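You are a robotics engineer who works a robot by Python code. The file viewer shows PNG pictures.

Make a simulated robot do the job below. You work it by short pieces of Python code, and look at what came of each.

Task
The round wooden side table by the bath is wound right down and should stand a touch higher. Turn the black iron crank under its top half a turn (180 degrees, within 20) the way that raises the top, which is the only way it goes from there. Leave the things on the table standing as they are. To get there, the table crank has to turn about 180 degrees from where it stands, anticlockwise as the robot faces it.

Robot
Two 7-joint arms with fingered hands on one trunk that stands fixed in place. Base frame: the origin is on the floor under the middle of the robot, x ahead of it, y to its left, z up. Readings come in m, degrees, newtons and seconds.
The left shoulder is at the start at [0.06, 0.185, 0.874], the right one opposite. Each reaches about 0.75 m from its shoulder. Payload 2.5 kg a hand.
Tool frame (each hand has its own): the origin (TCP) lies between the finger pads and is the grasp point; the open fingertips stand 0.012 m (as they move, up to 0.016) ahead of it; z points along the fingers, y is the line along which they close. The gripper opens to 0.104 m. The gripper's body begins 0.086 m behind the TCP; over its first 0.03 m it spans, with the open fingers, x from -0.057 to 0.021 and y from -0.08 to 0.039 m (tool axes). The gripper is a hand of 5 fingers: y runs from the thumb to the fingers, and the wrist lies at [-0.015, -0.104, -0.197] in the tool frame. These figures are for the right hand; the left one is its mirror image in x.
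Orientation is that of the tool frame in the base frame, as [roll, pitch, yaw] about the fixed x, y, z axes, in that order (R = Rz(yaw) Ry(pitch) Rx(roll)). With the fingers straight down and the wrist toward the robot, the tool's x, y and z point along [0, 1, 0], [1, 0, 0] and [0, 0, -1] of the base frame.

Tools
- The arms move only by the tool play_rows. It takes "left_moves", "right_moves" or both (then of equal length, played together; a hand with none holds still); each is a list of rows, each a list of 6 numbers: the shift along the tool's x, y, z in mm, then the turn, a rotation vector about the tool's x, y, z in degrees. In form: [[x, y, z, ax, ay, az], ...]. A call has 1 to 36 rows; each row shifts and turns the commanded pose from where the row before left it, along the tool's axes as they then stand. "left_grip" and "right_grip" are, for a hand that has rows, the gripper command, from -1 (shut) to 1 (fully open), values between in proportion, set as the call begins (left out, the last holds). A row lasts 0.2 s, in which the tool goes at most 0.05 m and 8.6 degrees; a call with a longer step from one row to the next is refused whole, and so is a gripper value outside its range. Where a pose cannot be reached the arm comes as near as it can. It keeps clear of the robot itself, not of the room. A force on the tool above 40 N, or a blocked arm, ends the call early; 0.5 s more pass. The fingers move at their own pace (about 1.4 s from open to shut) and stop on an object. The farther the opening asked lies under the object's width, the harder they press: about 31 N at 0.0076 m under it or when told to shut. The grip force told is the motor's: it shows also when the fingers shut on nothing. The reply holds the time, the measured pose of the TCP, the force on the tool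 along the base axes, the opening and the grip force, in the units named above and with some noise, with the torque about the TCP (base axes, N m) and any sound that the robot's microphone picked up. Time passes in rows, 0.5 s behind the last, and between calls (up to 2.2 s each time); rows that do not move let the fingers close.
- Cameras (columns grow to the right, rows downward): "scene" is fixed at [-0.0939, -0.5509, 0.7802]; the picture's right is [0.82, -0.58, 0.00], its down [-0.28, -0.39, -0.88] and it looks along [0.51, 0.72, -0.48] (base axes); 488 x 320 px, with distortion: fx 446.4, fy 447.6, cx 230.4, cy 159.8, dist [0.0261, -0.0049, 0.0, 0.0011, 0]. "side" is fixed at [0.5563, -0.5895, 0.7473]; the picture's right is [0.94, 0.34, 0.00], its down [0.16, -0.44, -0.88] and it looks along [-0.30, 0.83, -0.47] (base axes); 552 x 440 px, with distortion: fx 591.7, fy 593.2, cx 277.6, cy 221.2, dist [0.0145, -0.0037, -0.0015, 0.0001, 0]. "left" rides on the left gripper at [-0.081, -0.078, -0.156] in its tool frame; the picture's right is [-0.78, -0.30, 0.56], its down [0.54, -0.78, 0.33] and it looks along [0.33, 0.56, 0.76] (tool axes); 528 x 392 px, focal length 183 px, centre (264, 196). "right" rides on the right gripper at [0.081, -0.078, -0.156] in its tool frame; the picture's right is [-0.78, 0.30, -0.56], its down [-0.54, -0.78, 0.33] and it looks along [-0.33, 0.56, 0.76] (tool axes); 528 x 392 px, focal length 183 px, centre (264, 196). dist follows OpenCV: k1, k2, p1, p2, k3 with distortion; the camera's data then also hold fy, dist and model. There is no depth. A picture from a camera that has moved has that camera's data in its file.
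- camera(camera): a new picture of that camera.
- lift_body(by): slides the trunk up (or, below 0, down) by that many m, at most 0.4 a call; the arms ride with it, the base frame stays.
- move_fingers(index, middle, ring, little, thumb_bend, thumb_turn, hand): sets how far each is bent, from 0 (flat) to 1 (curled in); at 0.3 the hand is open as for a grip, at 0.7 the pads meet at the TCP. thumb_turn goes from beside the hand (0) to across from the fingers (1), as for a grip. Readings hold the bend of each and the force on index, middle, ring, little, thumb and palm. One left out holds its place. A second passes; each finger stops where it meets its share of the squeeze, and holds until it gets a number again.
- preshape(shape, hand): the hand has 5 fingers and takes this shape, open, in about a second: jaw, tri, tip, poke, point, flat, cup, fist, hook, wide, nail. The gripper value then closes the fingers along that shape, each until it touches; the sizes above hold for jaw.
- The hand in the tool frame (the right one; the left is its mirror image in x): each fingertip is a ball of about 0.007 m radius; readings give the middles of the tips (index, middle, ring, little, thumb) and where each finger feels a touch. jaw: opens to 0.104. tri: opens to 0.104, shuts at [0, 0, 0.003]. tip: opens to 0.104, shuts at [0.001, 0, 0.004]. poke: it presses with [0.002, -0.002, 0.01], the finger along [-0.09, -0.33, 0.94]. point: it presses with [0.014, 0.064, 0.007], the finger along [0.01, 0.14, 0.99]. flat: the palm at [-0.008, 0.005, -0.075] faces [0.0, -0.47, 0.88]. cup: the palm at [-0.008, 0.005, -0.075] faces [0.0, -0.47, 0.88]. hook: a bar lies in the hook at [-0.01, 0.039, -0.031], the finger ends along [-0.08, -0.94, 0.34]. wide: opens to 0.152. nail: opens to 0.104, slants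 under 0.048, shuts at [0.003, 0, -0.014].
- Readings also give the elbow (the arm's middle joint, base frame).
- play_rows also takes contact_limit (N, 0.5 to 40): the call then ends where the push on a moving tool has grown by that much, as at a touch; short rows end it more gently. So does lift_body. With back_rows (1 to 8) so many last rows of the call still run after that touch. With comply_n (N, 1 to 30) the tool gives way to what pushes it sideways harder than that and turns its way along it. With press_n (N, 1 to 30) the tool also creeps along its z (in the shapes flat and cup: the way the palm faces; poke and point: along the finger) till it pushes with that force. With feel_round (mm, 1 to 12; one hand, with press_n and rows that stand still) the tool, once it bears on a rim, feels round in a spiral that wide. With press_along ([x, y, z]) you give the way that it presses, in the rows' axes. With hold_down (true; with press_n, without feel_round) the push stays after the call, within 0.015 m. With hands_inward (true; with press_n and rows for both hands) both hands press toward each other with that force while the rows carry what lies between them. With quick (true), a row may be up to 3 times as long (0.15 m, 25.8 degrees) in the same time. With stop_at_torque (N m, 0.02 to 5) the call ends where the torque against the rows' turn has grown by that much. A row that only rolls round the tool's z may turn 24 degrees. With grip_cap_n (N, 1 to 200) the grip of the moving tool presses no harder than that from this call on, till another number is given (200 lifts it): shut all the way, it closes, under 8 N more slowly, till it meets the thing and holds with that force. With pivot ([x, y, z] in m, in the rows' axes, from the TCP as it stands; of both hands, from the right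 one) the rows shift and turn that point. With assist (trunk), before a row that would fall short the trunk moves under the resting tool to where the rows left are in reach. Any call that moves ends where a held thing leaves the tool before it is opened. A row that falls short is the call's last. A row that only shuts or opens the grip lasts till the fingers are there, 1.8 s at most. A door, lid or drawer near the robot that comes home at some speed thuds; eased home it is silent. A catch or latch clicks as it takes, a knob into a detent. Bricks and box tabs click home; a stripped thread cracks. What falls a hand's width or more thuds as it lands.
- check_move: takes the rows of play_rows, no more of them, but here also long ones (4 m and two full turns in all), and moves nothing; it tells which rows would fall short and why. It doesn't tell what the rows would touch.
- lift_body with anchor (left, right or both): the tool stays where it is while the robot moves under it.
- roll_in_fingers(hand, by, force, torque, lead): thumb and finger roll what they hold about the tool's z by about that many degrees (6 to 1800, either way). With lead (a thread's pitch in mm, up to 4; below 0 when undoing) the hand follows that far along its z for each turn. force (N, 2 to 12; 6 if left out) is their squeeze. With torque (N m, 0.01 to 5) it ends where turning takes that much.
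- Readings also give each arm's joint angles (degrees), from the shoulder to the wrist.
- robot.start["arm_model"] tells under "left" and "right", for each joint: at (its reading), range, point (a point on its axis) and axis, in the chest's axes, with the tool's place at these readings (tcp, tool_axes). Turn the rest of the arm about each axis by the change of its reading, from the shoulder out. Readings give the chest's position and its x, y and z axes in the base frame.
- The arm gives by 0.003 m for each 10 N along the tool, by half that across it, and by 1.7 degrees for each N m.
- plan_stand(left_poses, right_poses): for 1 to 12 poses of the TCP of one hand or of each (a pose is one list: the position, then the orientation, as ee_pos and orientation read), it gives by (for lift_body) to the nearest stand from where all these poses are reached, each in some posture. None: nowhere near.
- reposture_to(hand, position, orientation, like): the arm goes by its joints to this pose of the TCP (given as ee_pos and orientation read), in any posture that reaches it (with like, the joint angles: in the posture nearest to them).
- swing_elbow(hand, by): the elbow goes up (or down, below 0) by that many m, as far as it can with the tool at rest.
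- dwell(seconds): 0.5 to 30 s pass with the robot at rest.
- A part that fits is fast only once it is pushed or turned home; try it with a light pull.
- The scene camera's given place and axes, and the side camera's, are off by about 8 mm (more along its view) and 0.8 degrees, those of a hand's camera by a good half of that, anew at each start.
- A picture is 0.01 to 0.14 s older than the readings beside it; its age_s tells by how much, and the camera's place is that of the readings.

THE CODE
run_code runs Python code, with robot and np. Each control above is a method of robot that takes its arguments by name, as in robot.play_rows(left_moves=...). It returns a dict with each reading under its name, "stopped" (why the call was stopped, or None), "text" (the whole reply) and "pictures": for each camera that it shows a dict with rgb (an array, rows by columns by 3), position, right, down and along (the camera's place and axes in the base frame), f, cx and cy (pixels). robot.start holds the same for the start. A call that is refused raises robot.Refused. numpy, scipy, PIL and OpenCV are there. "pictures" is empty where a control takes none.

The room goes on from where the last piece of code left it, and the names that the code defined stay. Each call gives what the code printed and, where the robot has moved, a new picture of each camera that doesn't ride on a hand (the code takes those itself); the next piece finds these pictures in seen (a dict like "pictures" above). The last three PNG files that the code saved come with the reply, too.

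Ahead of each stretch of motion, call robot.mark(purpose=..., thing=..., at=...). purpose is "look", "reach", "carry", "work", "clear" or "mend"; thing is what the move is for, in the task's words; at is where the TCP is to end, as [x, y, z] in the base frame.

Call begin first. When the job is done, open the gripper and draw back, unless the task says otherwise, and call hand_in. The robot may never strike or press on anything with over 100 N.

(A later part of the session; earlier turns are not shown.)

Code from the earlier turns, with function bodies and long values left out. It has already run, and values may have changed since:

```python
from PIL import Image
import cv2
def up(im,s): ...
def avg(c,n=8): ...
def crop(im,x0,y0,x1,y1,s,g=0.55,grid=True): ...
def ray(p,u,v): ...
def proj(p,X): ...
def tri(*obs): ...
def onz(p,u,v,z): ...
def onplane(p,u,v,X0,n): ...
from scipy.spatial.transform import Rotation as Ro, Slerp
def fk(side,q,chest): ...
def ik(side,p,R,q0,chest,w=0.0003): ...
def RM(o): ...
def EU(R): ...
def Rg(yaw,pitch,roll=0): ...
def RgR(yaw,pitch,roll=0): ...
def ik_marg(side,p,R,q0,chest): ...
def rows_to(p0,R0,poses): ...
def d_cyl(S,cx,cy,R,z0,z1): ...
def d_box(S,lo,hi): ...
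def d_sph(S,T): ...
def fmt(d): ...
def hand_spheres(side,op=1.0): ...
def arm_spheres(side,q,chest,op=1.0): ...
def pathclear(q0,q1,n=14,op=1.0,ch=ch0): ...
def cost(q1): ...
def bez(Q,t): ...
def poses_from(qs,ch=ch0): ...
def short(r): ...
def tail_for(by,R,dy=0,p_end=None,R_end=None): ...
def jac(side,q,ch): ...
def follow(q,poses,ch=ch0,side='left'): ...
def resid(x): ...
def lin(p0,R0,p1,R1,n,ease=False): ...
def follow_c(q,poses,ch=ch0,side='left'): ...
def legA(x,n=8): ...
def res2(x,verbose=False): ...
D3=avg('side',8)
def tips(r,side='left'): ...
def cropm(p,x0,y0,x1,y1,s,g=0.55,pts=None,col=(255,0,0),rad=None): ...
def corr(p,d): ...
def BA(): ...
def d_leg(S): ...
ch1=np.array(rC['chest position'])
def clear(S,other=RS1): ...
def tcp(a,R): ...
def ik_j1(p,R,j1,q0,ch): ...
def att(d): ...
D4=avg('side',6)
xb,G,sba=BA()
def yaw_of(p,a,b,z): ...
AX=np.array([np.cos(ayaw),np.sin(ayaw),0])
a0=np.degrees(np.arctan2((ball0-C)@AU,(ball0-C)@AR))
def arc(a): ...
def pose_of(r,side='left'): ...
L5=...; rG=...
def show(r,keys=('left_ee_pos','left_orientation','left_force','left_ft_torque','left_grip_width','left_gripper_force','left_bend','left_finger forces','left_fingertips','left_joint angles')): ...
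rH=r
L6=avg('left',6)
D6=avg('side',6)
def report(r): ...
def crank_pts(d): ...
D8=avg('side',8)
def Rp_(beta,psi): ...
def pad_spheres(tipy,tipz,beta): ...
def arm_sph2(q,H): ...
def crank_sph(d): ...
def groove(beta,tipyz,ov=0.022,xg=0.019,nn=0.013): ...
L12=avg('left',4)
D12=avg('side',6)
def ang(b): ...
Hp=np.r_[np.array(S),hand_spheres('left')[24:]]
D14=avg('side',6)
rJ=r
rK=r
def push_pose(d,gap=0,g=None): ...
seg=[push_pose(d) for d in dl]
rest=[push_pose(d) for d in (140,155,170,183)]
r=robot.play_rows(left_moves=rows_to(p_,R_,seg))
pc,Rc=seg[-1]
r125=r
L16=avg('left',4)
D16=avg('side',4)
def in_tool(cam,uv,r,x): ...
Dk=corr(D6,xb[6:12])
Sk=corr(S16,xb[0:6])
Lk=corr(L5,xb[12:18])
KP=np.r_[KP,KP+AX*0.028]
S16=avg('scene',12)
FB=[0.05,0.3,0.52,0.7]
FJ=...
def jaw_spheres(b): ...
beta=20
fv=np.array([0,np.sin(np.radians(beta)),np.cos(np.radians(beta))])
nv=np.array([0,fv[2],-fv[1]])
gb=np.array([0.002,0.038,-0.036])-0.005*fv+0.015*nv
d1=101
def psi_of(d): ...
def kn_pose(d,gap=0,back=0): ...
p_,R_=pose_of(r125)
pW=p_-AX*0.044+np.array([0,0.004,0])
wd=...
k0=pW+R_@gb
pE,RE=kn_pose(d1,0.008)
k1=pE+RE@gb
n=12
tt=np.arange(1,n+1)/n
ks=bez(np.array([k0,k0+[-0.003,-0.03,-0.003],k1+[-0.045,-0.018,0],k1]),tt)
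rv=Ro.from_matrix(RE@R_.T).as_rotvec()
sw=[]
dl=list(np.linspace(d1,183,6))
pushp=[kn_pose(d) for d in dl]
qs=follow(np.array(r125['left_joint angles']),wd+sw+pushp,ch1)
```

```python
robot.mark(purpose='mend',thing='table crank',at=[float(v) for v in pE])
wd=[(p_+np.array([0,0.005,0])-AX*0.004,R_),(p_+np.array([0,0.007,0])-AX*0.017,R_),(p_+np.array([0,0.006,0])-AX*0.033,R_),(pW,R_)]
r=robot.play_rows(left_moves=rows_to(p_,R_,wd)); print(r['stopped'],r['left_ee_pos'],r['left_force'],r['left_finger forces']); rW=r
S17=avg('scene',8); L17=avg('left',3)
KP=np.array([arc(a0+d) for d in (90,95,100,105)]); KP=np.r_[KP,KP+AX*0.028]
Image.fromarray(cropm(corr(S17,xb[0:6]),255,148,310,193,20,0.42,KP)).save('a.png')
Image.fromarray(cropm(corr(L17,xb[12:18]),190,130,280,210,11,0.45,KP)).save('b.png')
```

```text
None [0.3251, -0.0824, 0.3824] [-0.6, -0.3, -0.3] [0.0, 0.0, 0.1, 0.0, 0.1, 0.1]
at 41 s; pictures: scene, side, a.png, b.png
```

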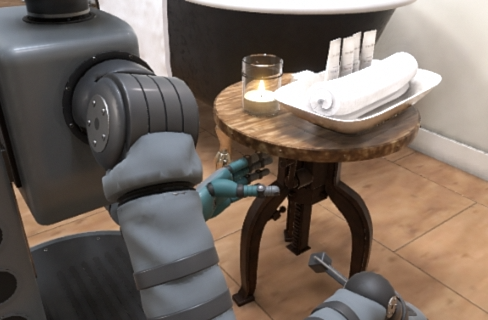

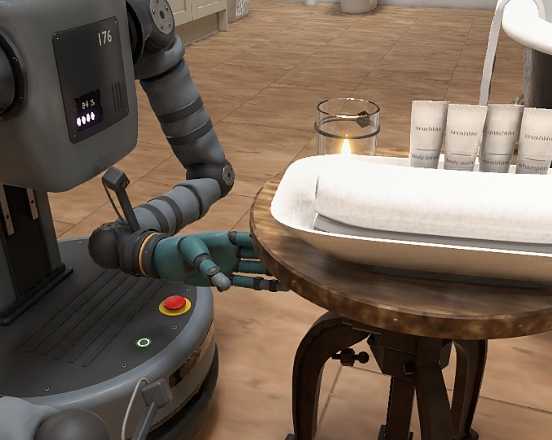

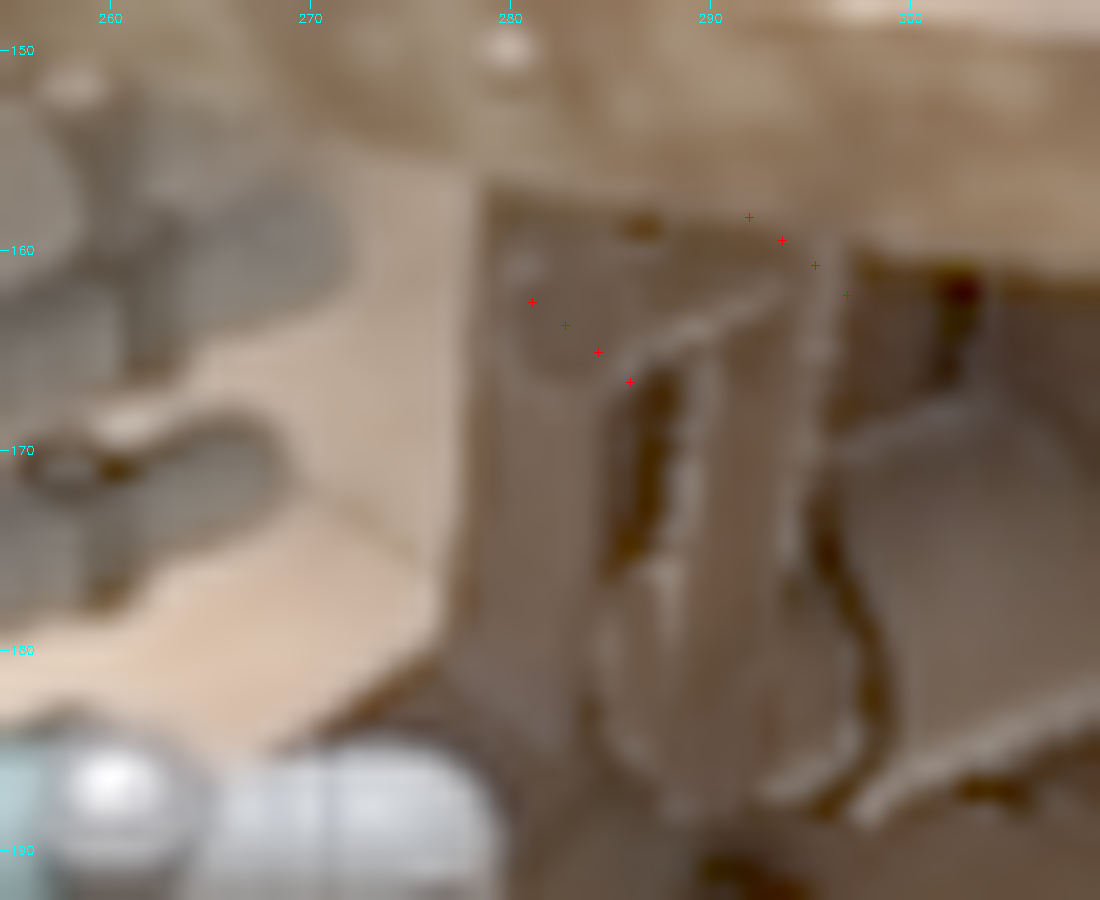

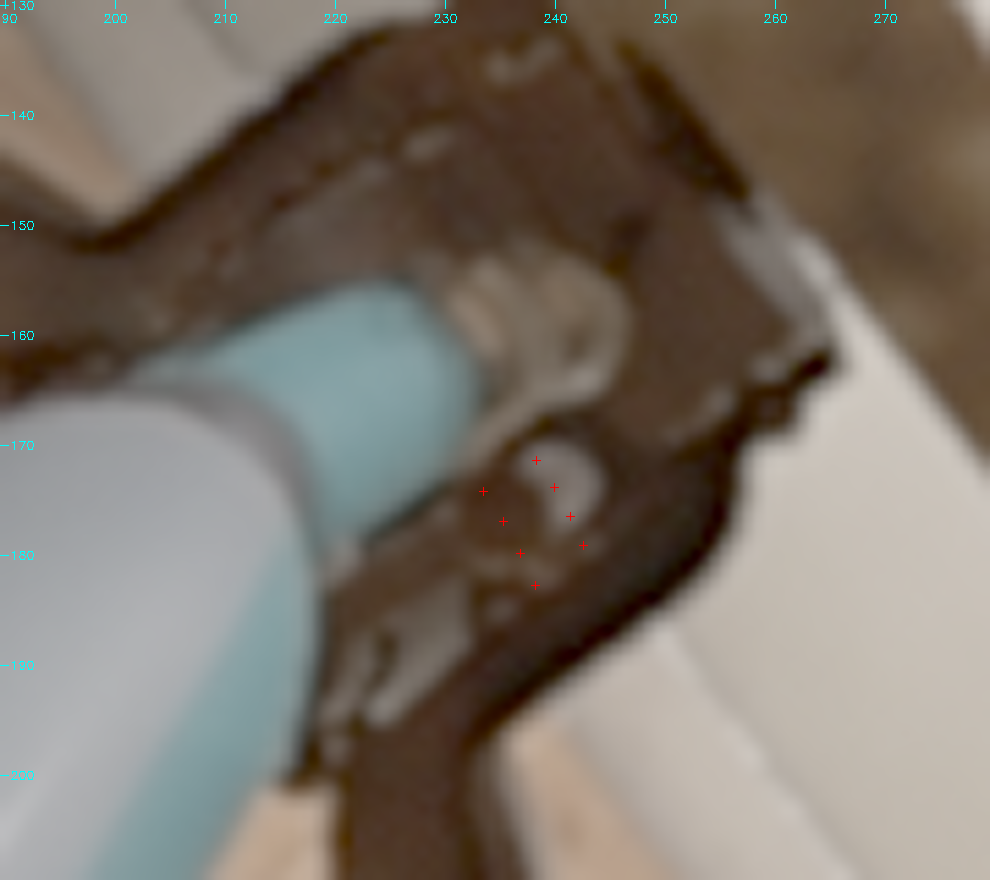

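```python
d1=100
p_,R_=pose_of(rW)
k0=p_+R_@gb; pE,RE=kn_pose(d1,0.010); k1=pE+RE@gb
ks=bez(np.array([k0,k0+[-0.003,-0.03,-0.003],k1+[-0.045,-0.016,0],k1]),tt)
rv=Ro.from_matrix(RE@R_.T).as_rotvec(); sw=[]
for k,t in zip(ks,tt):
    w=3*t*t-2*t**3; R=Ro.from_rotvec(rv*w).as_matrix()@R_; sw.append((k-R@gb,R))
r=robot.play_rows(left_moves=rows_to(p_,R_,sw),left_grip=-1,grip_cap_n=20); show(r); rN=r; pc,Rc=sw[-1]
print(pose_of(r)[0]-pc)
L18=avg('left',4); S18=avg('scene',6); D18=avg('side',4)
KP=crank_pts(d1)
p,R=pose_of(r); PJ=np.array([(-0.016,0.037,-0.037),(-0.0145,0.025,-0.014)])@R.T+p
Image.fromarray(cropm(corr(L18,xb[12:18]),180,130,310,260,8,0.5,np.r_[KP,PJ])).save('a.png')
Image.fromarray(cropm(corr(S18,xb[0:6]),240,140,335,215,11,0.5,np.r_[KP,PJ])).save('b.png')
```

```text
stopped: None
time_s: 44.2
left_ee_pos: [0.4359, -0.0867, 0.3612]
left_orientation: [111.8, 84.0, 92.9]
left_force: [-0.4, -0.3, 0.3]
left_ft_torque: [0.0, -0.04, -0.02]
left_grip_width: 0.0014
left_gripper_force: 0.1
left_shape: jaw
left_bend: [0.7, 0.62, 0.63, 0.7, 0.72, 1.0]
left_finger forces: [0.0, 0.0, 0.0, 0.0, 0.0, 0.0]
left_fingertips: [[-0.0058, 0.0048, 0.0041], [0.0109, 0.0168, 0.0041], [0.0266, 0.0171, 0.0005], [0.0434, 0.0102, -0.0125], [-0.0003, -0.0074, 0.0029]]
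left_joint angles: [26.8, -6.8, -85.5, 79.7, 114.8, 102.5, -4.7]
left_elbow: [0.1822, 0.133, 0.3674]
left joints allow a turn about the tool's z of: [210.0, 0.0]
[0.    0.001 0.   ]
at 44 s; pictures: scene, side, a.png, b.png
```

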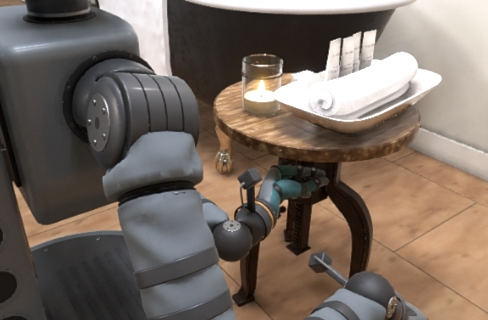

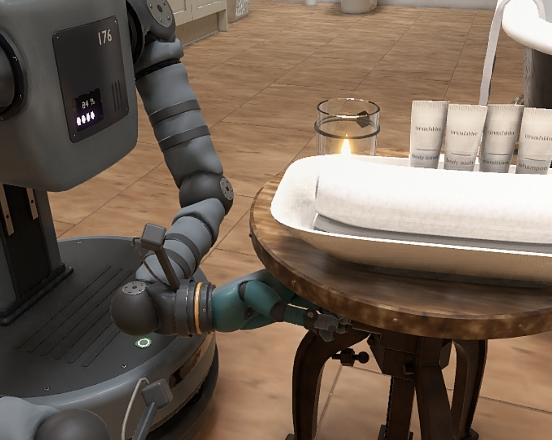

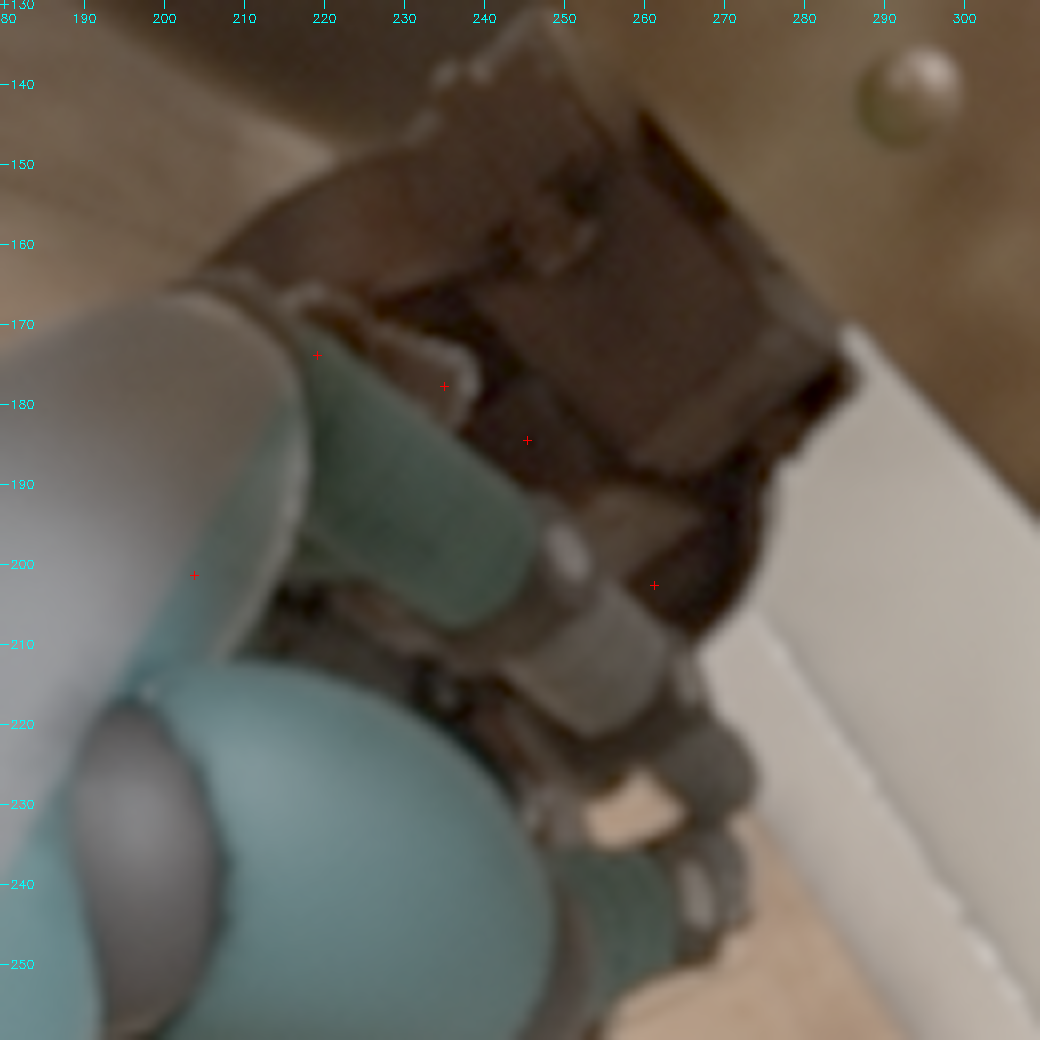

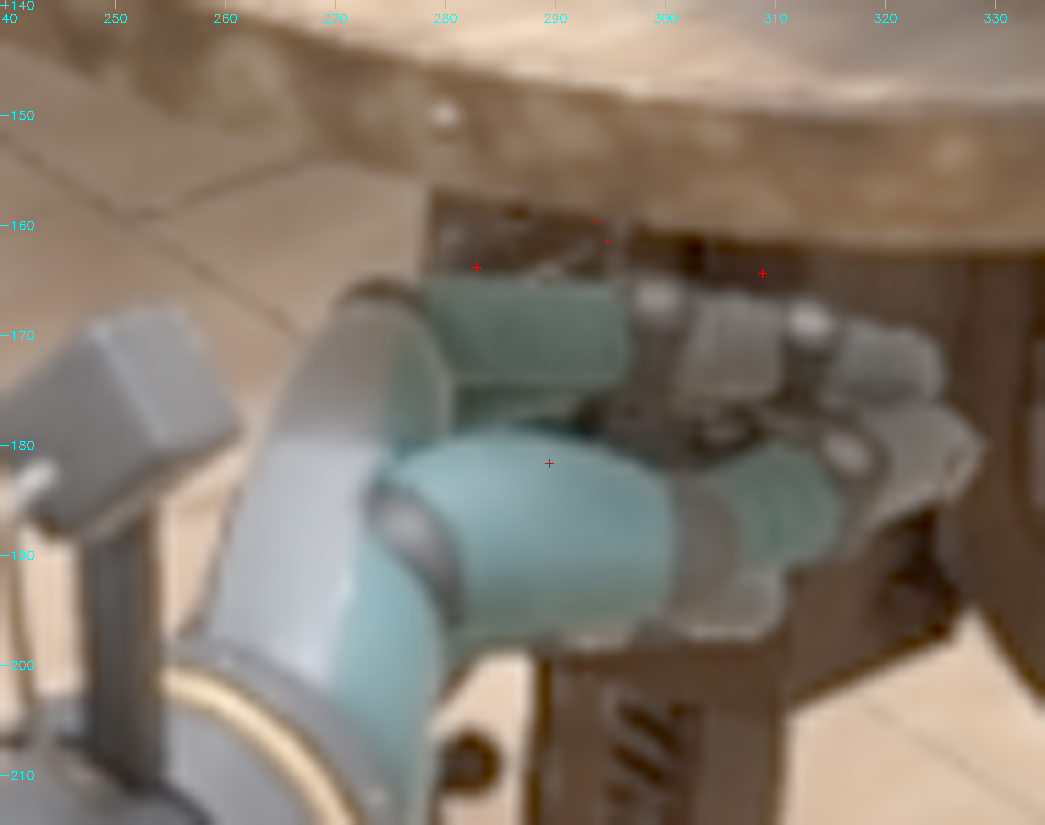

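```python
Lk=corr(L18,xb[12:18]); Sk=corr(S18,xb[0:6]); p,R=pose_of(rN)
for n_,l_,s_ in [('PIP',(250.3,198.5),(299.2,166.5)),('DIP',(265,214),(313,168.7)),('thumbIP',(266.5,241.5),(316.3,181.3))]:
    X,e=tri((Lk,*l_),(Sk,*s_)); print(n_,R.T@(X-p),e,in_tool(Lk,l_,rN,-0.015))
print('ball in tool',R.T@(arc(a0+d1)-p))
L12c=corr(L12,xb[12:18])
c=crop(L12['rgb'],125,60,225,190,8,0.45)
for x in (0.45,0.46,0.47,0.48):
    for z in np.arange(0.29,0.411,0.02):
        u,v=proj(L12c,[x,0.046,z])[0]; cv2.circle(c,(int((u-125+.5)*8),int((v-60+.5)*8)),2,(255,0,0),-1)
        u,v=proj(L12c,[x,0.016,z])[0]; cv2.circle(c,(int((u-125+.5)*8),int((v-60+.5)*8)),2,(0,255,0),-1)
Image.fromarray(c).save('a.png')
```

```text
PIP [-0.015  0.021 -0.035] [0.0001, 0.0001] [-0.015  0.022 -0.034]
DIP [-0.013  0.013 -0.011] [0.0, 0.0] [-0.015  0.01  -0.016]
thumbIP [-0.007 -0.016 -0.017] [0.0007, 0.0007] [-0.015 -0.021 -0.03 ]
ball in tool [ 0.002  0.059 -0.049]
at 44 s; pictures: a.png
```

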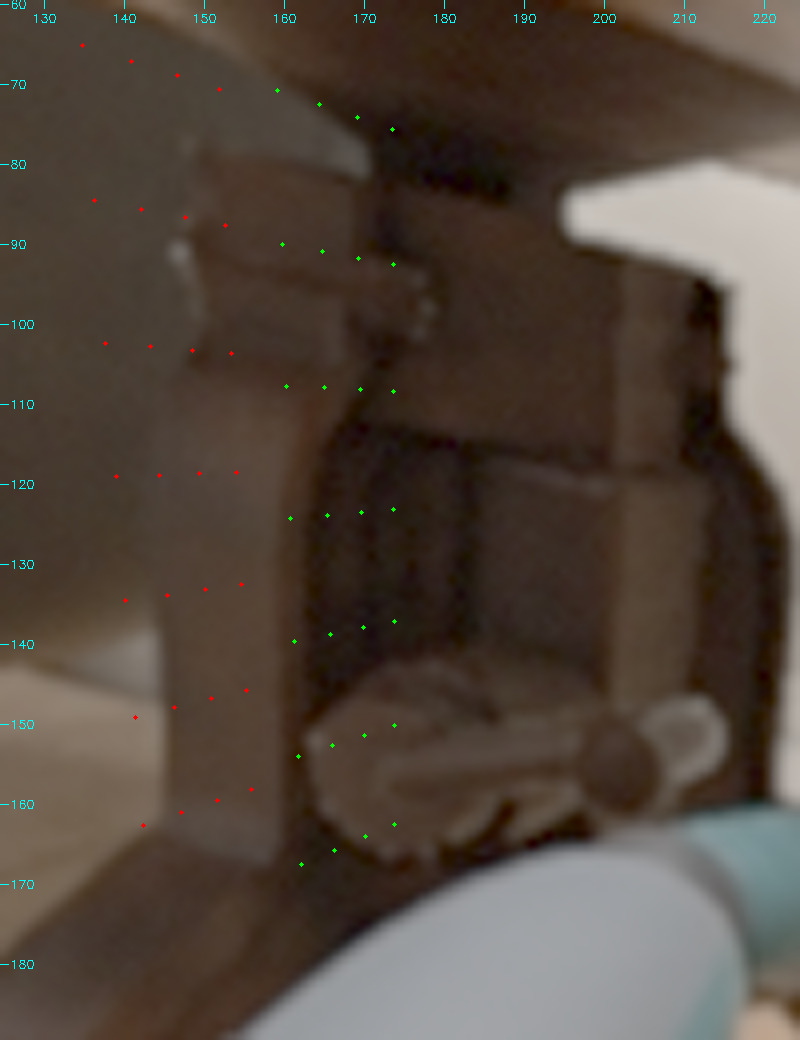

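```python
FJ[3]=[(0.021,-0.035),(0.013,-0.012),(0.006,0.004)]
gb=np.array([0.0025,0.0335,-0.0235])
def beta_of(d): return np.interp(d,[100,150],[14,7])
def psi_of(d): return np.interp(d,[100,180],[-5,52])
def kn_pose(d,gap=0,back=0):
    R=Rp_(beta_of(d),psi_of(d)); nrm=R@np.array([0,np.cos(np.radians(beta_of(d))),-np.sin(np.radians(beta_of(d)))])
    return arc(a0+d)-R@gb-nrm*gap-AX*back,R
p_,R_=pose_of(rN)
pa,Ra=kn_pose(100,0.003)
dl=[102,106,110.5,115,119.5,124,128.5,133,137,141]; dr=[150,160,170,183]
seg=lin(p_,R_,pa,Ra,4)+[kn_pose(d) for d in dl]; rest=[kn_pose(d) for d in dr]
qs=follow(np.array(rN['left_joint angles']),seg+rest,ch1); HJ=jaw_spheres(0.7)
for q,d in zip(qs,[100]*4+dl+dr): S=arm_sph2(q,HJ); print(round(d),q.round(0),fmt(clear(S)),'hub',d_sph(S,crank_sph(d)[-1:]).min().round(3),'arm',d_sph(S,crank_sph(d)[4:-1]).min().round(3),'grip',d_sph(S,crank_sph(d)[:4]).min().round(3))
ck=robot.check_move(left_moves=rows_to(p_,R_,seg+rest)); print(ck['text'].split('\n')[0]); print(np.array(rows_to(p_,R_,seg)).round(1)[:6])
```

```text
100 [ 26.  -7. -85.  80. 114. 104.  -5.] top=0.040 base=0.081 estop=0.077 torso=0.039 leg=0.063 other=0.073 hub 0.036 arm 0.027 grip 0.014
100 [ 26.  -6. -85.  81. 114. 105.  -5.] top=0.039 base=0.082 estop=0.077 torso=0.039 leg=0.060 other=0.077 hub 0.033 arm 0.025 grip 0.009
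100 [ 26.  -6. -85.  82. 113. 107.  -5.] top=0.039 base=0.082 estop=0.076 torso=0.038 leg=0.057 other=0.080 hub 0.029 arm 0.021 grip 0.003
100 [ 25.  -5. -85.  83. 113. 108.  -5.] top=0.038 base=0.083 estop=0.075 torso=0.038 leg=0.053 other=0.084 hub 0.026 arm 0.016 grip -0.001
102 [ 25.  -4. -84.  84. 113. 108.  -5.] top=0.037 base=0.085 estop=0.076 torso=0.039 leg=0.049 other=0.088 hub 0.023 arm 0.013 grip -0.003
106 [ 25.  -4. -83.  85. 113. 108.  -3.] top=0.036 base=0.087 estop=0.077 torso=0.039 leg=0.046 other=0.090 hub 0.022 arm 0.013 grip -0.003
110 [ 24.  -4. -82.  86. 114. 109.  -1.] top=0.034 base=0.086 estop=0.078 torso=0.039 leg=0.042 other=0.092 hub 0.021 arm 0.013 grip -0.003
115 [ 24.  -4. -81.  88. 114. 109.   1.] top=0.031 base=0.085 estop=0.080 torso=0.039 leg=0.039 other=0.095 hub 0.02 arm 0.012 grip -0.003
120 [ 23.  -3. -80.  89. 115. 109.   3.] top=0.028 base=0.084 estop=0.081 torso=0.039 leg=0.036 other=0.098 hub 0.019 arm 0.012 grip -0.003
124 [ 23.  -3. -79.  91. 115. 109.   5.] top=0.026 base=0.083 estop=0.082 torso=0.039 leg=0.033 other=0.101 hub 0.018 arm 0.012 grip -0.003
128 [ 22.  -3. -78.  92. 116. 108.   6.] top=0.024 base=0.082 estop=0.083 torso=0.038 leg=0.029 other=0.105 hub 0.017 arm 0.011 grip -0.003
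133 [ 22.  -2. -77.  93. 117. 108.   8.] top=0.022 base=0.081 estop=0.084 torso=0.037 leg=0.025 other=0.108 hub 0.016 arm 0.011 grip -0.003
137 [ 21.  -2. -76.  95. 117. 108.  10.] top=0.021 base=0.080 estop=0.085 torso=0.036 leg=0.021 other=0.112 hub 0.016 arm 0.01 grip -0.003
141 [ 21.  -2. -75.  96. 118. 108.  12.] top=0.019 base=0.079 estop=0.086 torso=0.035 leg=0.017 other=0.115 hub 0.015 arm 0.01 grip -0.003
150 [ 20.  -1. -72.  99. 120. 107.  15.] top=0.018 base=0.077 estop=0.087 torso=0.033 leg=0.011 other=0.123 hub 0.013 arm 0.009 grip -0.003
160 [ 18.   1. -70. 103. 122. 105.  20.] top=0.018 base=0.074 estop=0.089 torso=0.030 leg=0.009 other=0.134 hub 0.012 arm 0.009 grip -0.003
170 [ 16.   3. -68. 106. 125. 102.  25.] top=0.020 base=0.071 estop=0.090 torso=0.029 leg=0.008 other=0.145 hub 0.011 arm 0.008 grip -0.003
183 [ 14.   5. -66. 109. 127.  98.  30.] top=0.024 base=0.069 estop=0.091 torso=0.028 leg=0.008 other=0.155 hub 0.008 arm 0.005 grip -0.003
every row is in reach
[[-0.2  6.3 -5.3 -1.5 -0.1 -0.2]
 [-0.3  6.5 -5.2 -1.5 -0.1 -0.2]
 [-0.3  6.6 -5.  -1.5 -0.1 -0.2]
 [-0.3  6.7 -4.8 -1.5 -0.1 -0.2]
 [-1.   4.9 -1.  -0.3 -0.3 -1.4]
 [-1.9  4.  -0.6 -0.6 -0.7 -2.8]]
at 44 s; pictures: scene, side
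```

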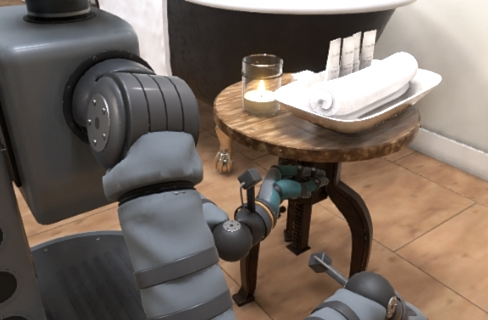

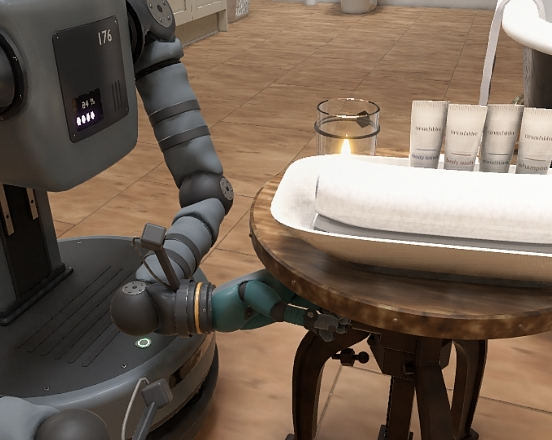

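```python
def beta_of(d): return np.interp(d,[100,160],[17,9])
pa,Ra=kn_pose(100,0.004)
seg=lin(p_,R_,pa,Ra,4)+[kn_pose(d) for d in [101,105,109.5,114,118.5,123,127.5,132,136.5,140]]
robot.mark(purpose='work',thing='table crank',at=[float(v) for v in kn_pose(180)[0]])
r=robot.play_rows(left_moves=rows_to(p_,R_,seg)); pc,Rc=seg[-1]
bt=gb; show(r); report(r); r140=r
print('deflection',pose_of(r)[0]-pc)
L19=avg('left',4); S19=avg('scene',6)
KP=np.array([arc(a0+d) for d in (120,130,140,150)]); KP=np.r_[KP,KP+AX*0.028]
Image.fromarray(cropm(corr(L19,xb[12:18]),180,140,310,260,8,0.45,KP)).save('a.png')
Image.fromarray(cropm(corr(S19,xb[0:6]),230,135,335,215,10,0.5,KP)).save('c.png')
```

```text
stopped: None
time_s: 47.5
left_ee_pos: [0.4239, -0.0141, 0.3753]
left_orientation: [-77.8, 66.2, -88.6]
left_force: [-1.9, -4.3, 1.5]
left_ft_torque: [-0.05, 0.04, 0.06]
left_grip_width: 0.0
left_gripper_force: 20.7
left_shape: jaw
left_bend: [0.72, 0.71, 0.72, 0.72, 0.73, 1.0]
left_finger forces: [0.1, 11.9, 0.1, 0.0, 0.1, 0.0]
left_fingertips: [[-0.0077, -0.0019, 0.002], [0.0111, 0.0042, 0.0023], [0.0266, -0.0005, -0.0001], [0.0424, 0.002, -0.0122], [0.0004, 0.0102, -0.003]]
left_touch: [-, [0.0067, 0.0211, -0.013], -, -, -]
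left_joint angles: [15.0, -0.9, -71.2, 98.1, 111.8, 100.3, 10.0]
left_elbow: [0.1343, 0.1598, 0.3433]
left joints allow a turn about the tool's z of: [240.0, -80.0]
turned 138.9  r 0.0522 ax -0.0007  F rad -1.0 tan -4.4 ax -2.0
deflection [-0.001 -0.001 -0.   ]
at 48 s; pictures: scene, side, a.png, c.png
```

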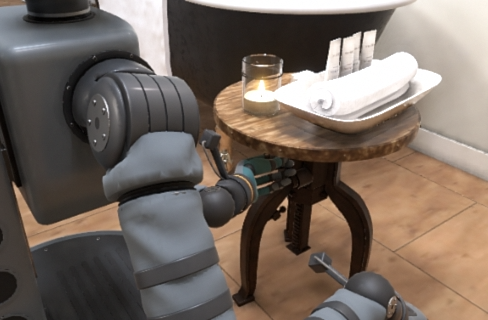

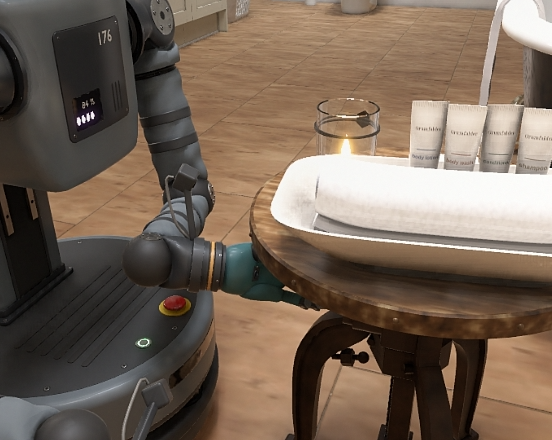

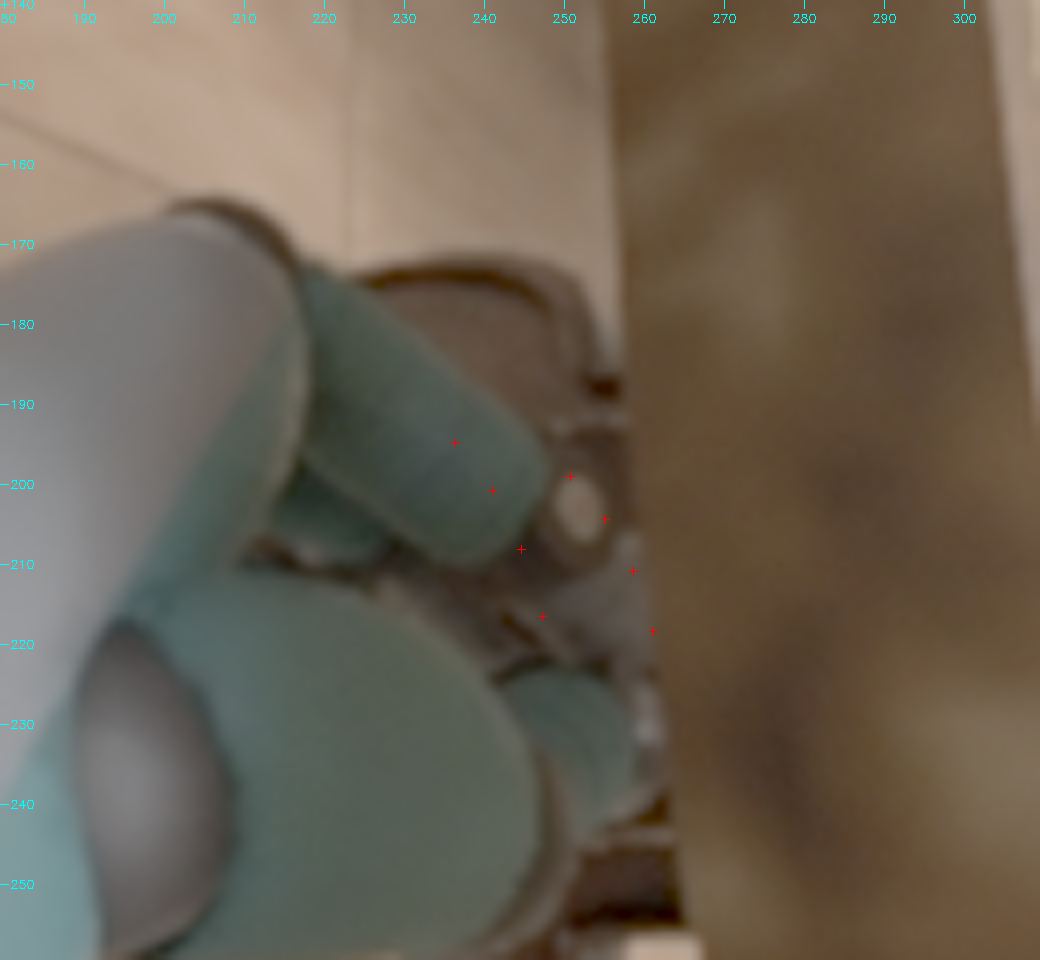

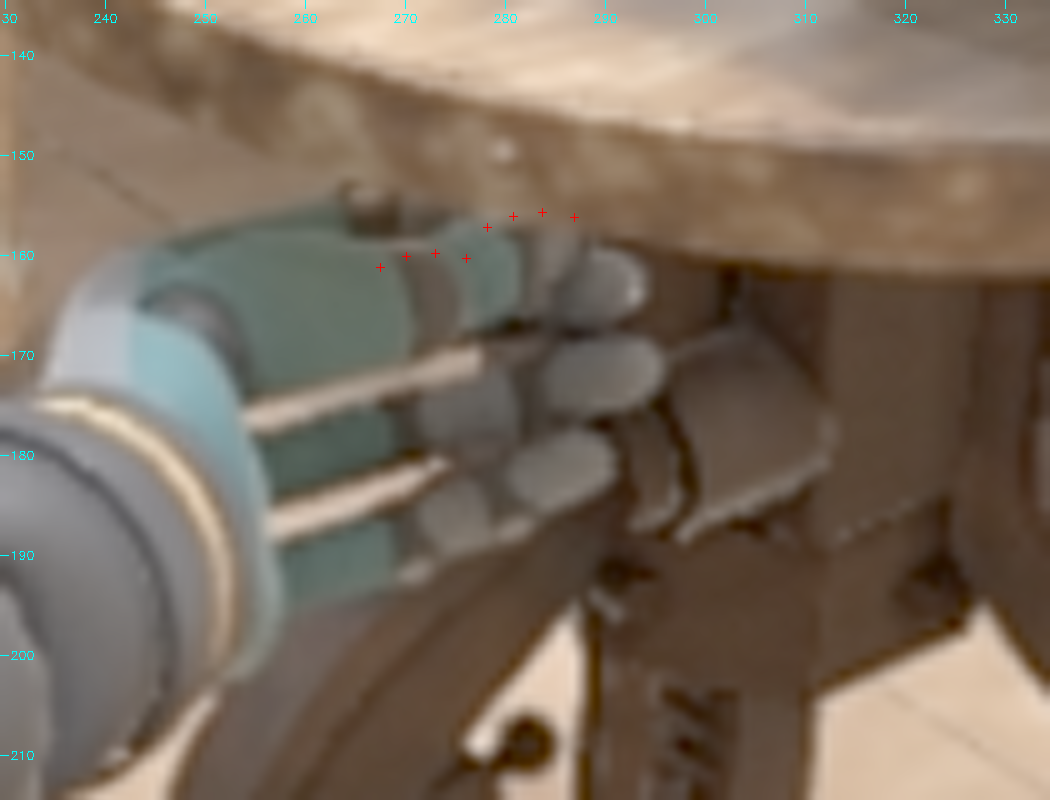

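```python
def shift(A,B,box):
    x0,y0,x1,y1=box
    def prep(I):
        g=cv2.cvtColor(I['rgb'].astype(np.float32),cv2.COLOR_RGB2GRAY); g=np.log(g+20)
        return (cv2.GaussianBlur(g,(0,0),1.0)-cv2.GaussianBlur(g,(0,0),4))[y0:y1,x0:x1].copy()
    W=np.eye(2,3,dtype=np.float32)
    try: cc,W=cv2.findTransformECC(prep(A),prep(B),W,cv2.MOTION_TRANSLATION,(3,200,1e-7),None,1)
    except Exception as e: return None
    return round(float(W[0,2]),2),round(float(W[1,2]),2)
D19=avg('side',10)
boxes={'tubes':(405,96,520,168),'rim':(400,285,548,338),'glass':(312,96,385,148),'legs':(380,350,495,435)}
for nme,I in [('0',D4),('34',D8),('38.8',D12),('71',D14),('100',D16),('100b',D18),('now',D19)]:
    print(nme,{k:shift(D3,I,b) for k,b in boxes.items()})
```

```text
0 {'tubes': (0.0, -0.0), 'rim': (-0.01, 0.0), 'glass': (0.0, 0.0), 'legs': (-0.0, -0.0)}
34 {'tubes': (0.13, -0.77), 'rim': (0.21, -0.8), 'glass': (-0.02, -0.7), 'legs': (0.02, -0.08)}
38.8 {'tubes': (0.13, -0.76), 'rim': (0.27, -0.91), 'glass': (-0.03, -0.69), 'legs': (0.02, -0.07)}
71 {'tubes': (0.27, -1.62), 'rim': (0.35, -1.65), 'glass': (0.06, -1.47), 'legs': (0.02, -0.14)}
100 {'tubes': (0.38, -2.38), 'rim': (0.53, -2.46), 'glass': (0.1, -2.16), 'legs': (0.01, -0.2)}
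100b {'tubes': (0.37, -2.37), 'rim': (0.53, -2.45), 'glass': (0.1, -2.17), 'legs': (0.02, -0.21)}
now {'tubes': (0.38, -2.42), 'rim': (0.59, -2.99), 'glass': (0.11, -2.16), 'legs': (0.02, -0.22)}
at 48 s; pictures: none, as the robot has not moved
```

```python
r=robot.dwell(seconds=0.5); show(r); r140b=r
D20=avg('side',10); S20=avg('scene',10)
boxes['rim2']=(440,312,548,338); boxes['rim3']=(330,292,420,330); boxes['tray']=(380,235,545,290)
for nme,I in [('34',D8),('38.8',D12),('71',D14),('100',D16),('100b',D18),('prev',D19),('now',D20)]:
    print(nme,{k:shift(D3,I,b) for k,b in boxes.items() if k not in('legs','glass')})
p,R=pose_of(r)
for d in (120,125,130,135): print(d,R.T@(arc(a0+d)-p),R.T@(arc(a0+d)+AX*0.02-p))
Image.fromarray(cropm(corr(S20,xb[0:6]),245,145,315,200,15,0.42)).save('a.png')
Image.fromarray(cropm(corr(D20,xb[6:12]),200,230,380,350,7,0.5)).save('b.png')
```

```text
stopped: None
time_s: 48.0
left_ee_pos: [0.4239, -0.0139, 0.3752]
left_orientation: [-77.6, 66.2, -88.3]
left_force: [0.3, -4.6, -2.2]
left_mean force: [-0.28, -5.01, -0.82]
left_ft_torque: [-0.07, -0.04, 0.01]
left_grip_width: 0.0
left_gripper_force: 19.8
left_shape: jaw
left_bend: [0.72, 0.71, 0.72, 0.72, 0.73, 1.0]
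left_finger forces: [0.0, 5.9, 0.0, 0.1, 0.0, 0.0]
left_fingertips: [[-0.0077, -0.0019, 0.002], [0.0124, 0.0037, 0.0016], [0.0266, -0.0005, -0.0001], [0.0424, 0.002, -0.0122], [0.0004, 0.0102, -0.003]]
left_touch: [-, [0.007, 0.0207, -0.0137], -, -, -]
left_joint angles: [15.0, -0.9, -71.2, 98.1, 111.8, 100.3, 10.0]
left_elbow: [0.1343, 0.1598, 0.3433]
34 {'tubes': (0.13, -0.77), 'rim': (0.21, -0.8), 'rim2': (0.19, -0.8), 'rim3': (0.24, -0.7), 'tray': (1.14, -0.78)}
38.8 {'tubes': (0.13, -0.76), 'rim': (0.27, -0.91), 'rim2': (0.24, -0.91), 'rim3': (0.34, -0.67), 'tray': (1.21, -0.77)}
71 {'tubes': (0.27, -1.62), 'rim': (0.35, -1.65), 'rim2': (0.36, -1.65), 'rim3': (0.49, -1.43), 'tray': (2.25, -1.6)}
100 {'tubes': (0.38, -2.38), 'rim': (0.53, -2.46), 'rim2': (0.58, -2.49), 'rim3': (0.4, -2.17), 'tray': None}
100b {'tubes': (0.37, -2.37), 'rim': (0.53, -2.45), 'rim2': (0.57, -2.48), 'rim3': (0.08, -2.35), 'tray': None}
prev {'tubes': (0.38, -2.42), 'rim': (0.59, -2.99), 'rim2': (0.73, -3.05), 'rim3': (0.32, -2.78), 'tray': None}
now {'tubes': (0.39, -2.39), 'rim': (0.6, -3.0), 'rim2': (0.75, -3.09), 'rim3': (0.32, -2.78), 'tray': None}
120 [ 0.002  0.016 -0.019] [0.002 0.021 0.   ]
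125 [ 0.001  0.021 -0.02 ] [ 0.001  0.025 -0.001]
130 [ 0.001  0.026 -0.021] [ 0.001  0.03  -0.001]
135 [ 0.001  0.03  -0.022] [ 0.001  0.034 -0.002]
at 48 s; pictures: scene, side, a.png, b.png
```

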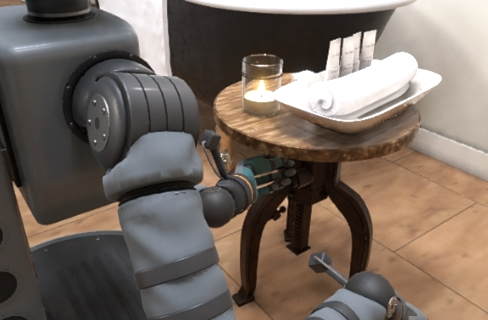

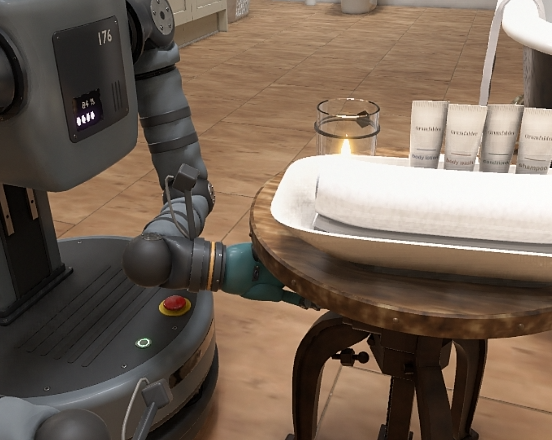

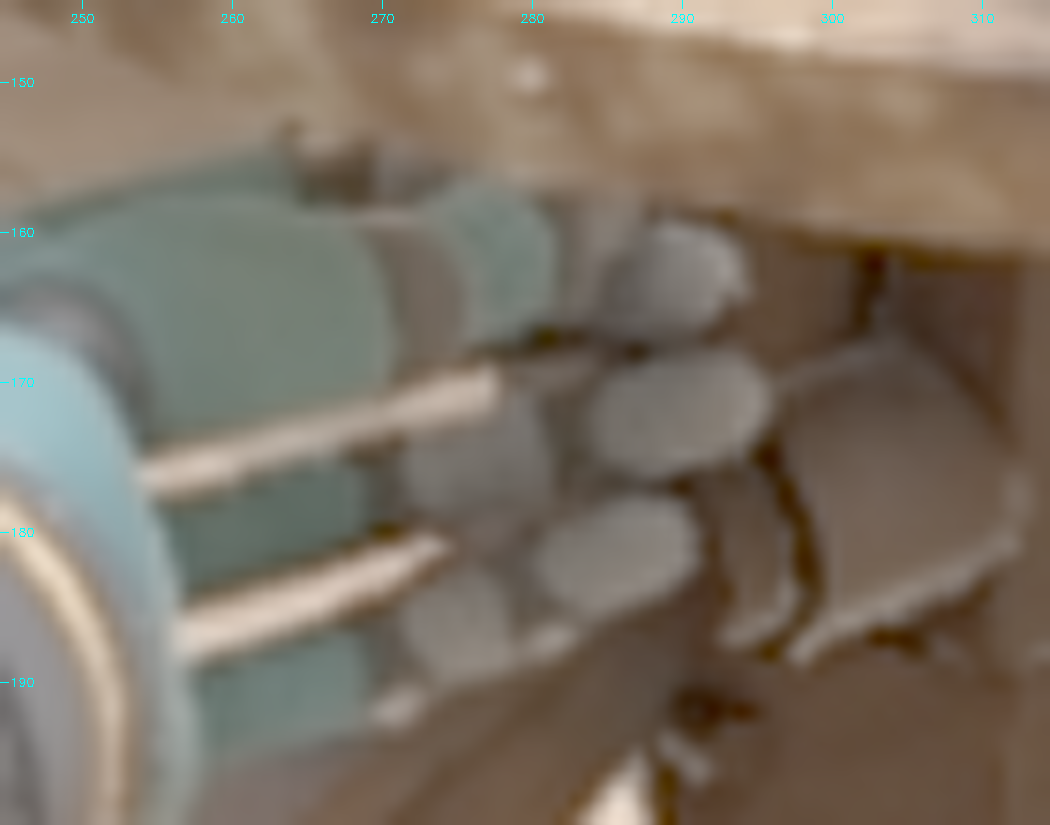

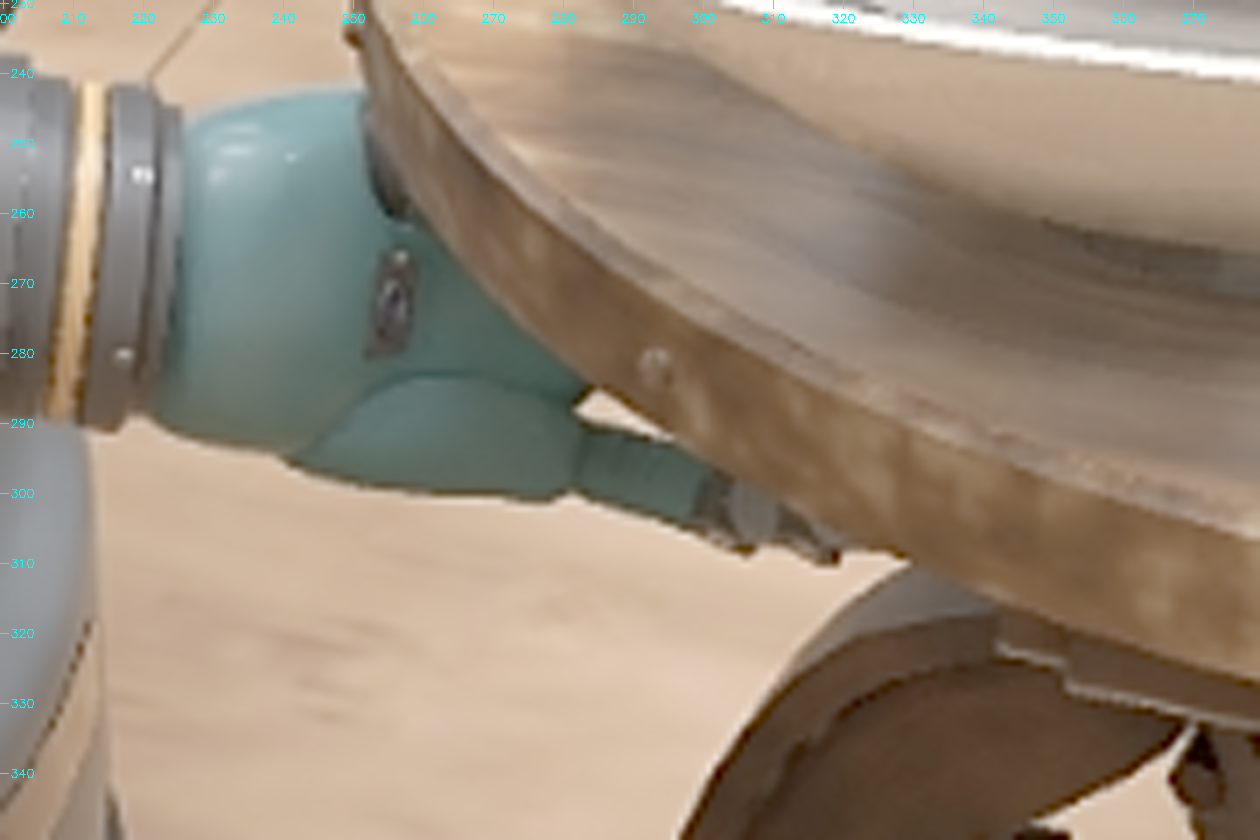

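```python
p_,R_=pc,Rc
gb=R_.T@(arc(a0+125)-p_); print(gb)
def beta_of(d): return np.interp(d,[125,170],[11.7,9])
def psi_of(d): return np.interp(d,[125,180],[23.5,60])
print(kn_pose(125)[0]-p_,Ro.from_matrix(kn_pose(125)[1]@R_.T).as_rotvec(degrees=True))
FJ[3]=[(0.018,-0.035),(0.008,-0.013),(-0.001,0.002)]; HJ=jaw_spheres(0.7)
dl=[128,132,136.5,141,145.5,150,154,157]; dr=[165,174,183]
seg=[kn_pose(d) for d in dl]; rest=[kn_pose(d) for d in dr]
qs=follow(np.array(r140b['left_joint angles']),seg+rest,ch1)
for q,d in list(zip(qs,dl+dr))[::2]: S=arm_sph2(q,HJ); print(round(d),q.round(0),fmt(clear(S)),'hub',d_sph(S,crank_sph(d)[-1:]).min().round(3),'arm',d_sph(S,crank_sph(d)[4:-1]).min().round(3))
ck=robot.check_move(left_moves=rows_to(p_,R_,seg+rest)); print(ck['text'].split('\n')[0])
if 'fall short' not in ck['text']:
    r=robot.play_rows(left_moves=rows_to(p_,R_,seg)); pc,Rc=seg[-1]
    bt=gb; show(r); report(r); r157=r
    D21=avg('side',10); S21=avg('scene',6); L21=avg('left',4)
    print({k:shift(D3,D21,b) for k,b in boxes.items() if k!='tray'})
    KP=np.array([arc(a0+d) for d in (137,147,157)]); KP=np.r_[KP,KP+AX*0.028]
    Image.fromarray(cropm(corr(S21,xb[0:6]),230,135,335,215,10,0.5,KP)).save('c.png')
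    Image.fromarray(cropm(corr(L21,xb[12:18]),180,140,310,260,8,0.45,KP)).save('a.png')
```

```text
[ 0.002  0.02  -0.021]
[-0. -0.  0.] [ 0.    -0.013 -0.031]
128 [ 15.  -1. -70.  99. 113. 100.  11.] top=0.020 base=0.070 estop=0.079 torso=0.026 leg=0.025 other=0.124 hub 0.022 arm 0.008
136 [ 14.   1. -69. 102. 115.  99.  14.] top=0.020 base=0.068 estop=0.081 torso=0.024 leg=0.018 other=0.132 hub 0.021 arm 0.008
146 [ 12.   2. -67. 104. 117.  97.  18.] top=0.020 base=0.067 estop=0.083 torso=0.024 leg=0.015 other=0.141 hub 0.019 arm 0.007
154 [ 11.   3. -65. 107. 119.  96.  22.] top=0.022 base=0.065 estop=0.085 torso=0.023 leg=0.014 other=0.149 hub 0.018 arm 0.007
165 [  9.   4. -63. 109. 122.  93.  27.] top=0.025 base=0.064 estop=0.088 torso=0.020 leg=0.013 other=0.158 hub 0.016 arm 0.006
183 [  7.   7. -60. 112. 126.  88.  35.] top=0.030 base=0.062 estop=0.092 torso=0.018 leg=0.013 other=0.170 hub 0.013 arm 0.006
every row is in reach
stopped: None
time_s: 50.1
left_ee_pos: [0.4252, 0.0161, 0.3657]
left_orientation: [-79.8, 44.6, -88.7]
left_force: [-0.1, -7.2, 1.4]
left_ft_torque: [-0.14, 0.0, 0.05]
left_grip_width: 0.0
left_gripper_force: 20.3
left_shape: jaw
left_bend: [0.72, 0.71, 0.72, 0.72, 0.73, 1.0]
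left_finger forces: [0.0, 7.7, 0.0, 0.0, 0.1, 0.1]
left_fingertips: [[-0.0077, -0.0019, 0.002], [0.0124, 0.0037, 0.0016], [0.0266, -0.0005, -0.0001], [0.0424, 0.002, -0.0122], [0.0004, 0.0102, -0.003]]
left_touch: [-, [0.0082, 0.0213, -0.0131], -, -, -]
left_joint angles: [10.6, 3.3, -65.1, 107.7, 119.6, 95.2, 24.1]
left_elbow: [0.1182, 0.1806, 0.3397]
left joints allow a turn about the tool's z of: [90.0, -70.0]
turned 155.8  r 0.0520 ax 0.0003  F rad -4.5 tan -5.8 ax -0.2
{'tubes': (0.59, -3.72), 'rim': None, 'glass': None, 'legs': (0.01, -0.23), 'rim2': None, 'rim3': None}
at 50 s; pictures: scene, side, c.png, a.png
```

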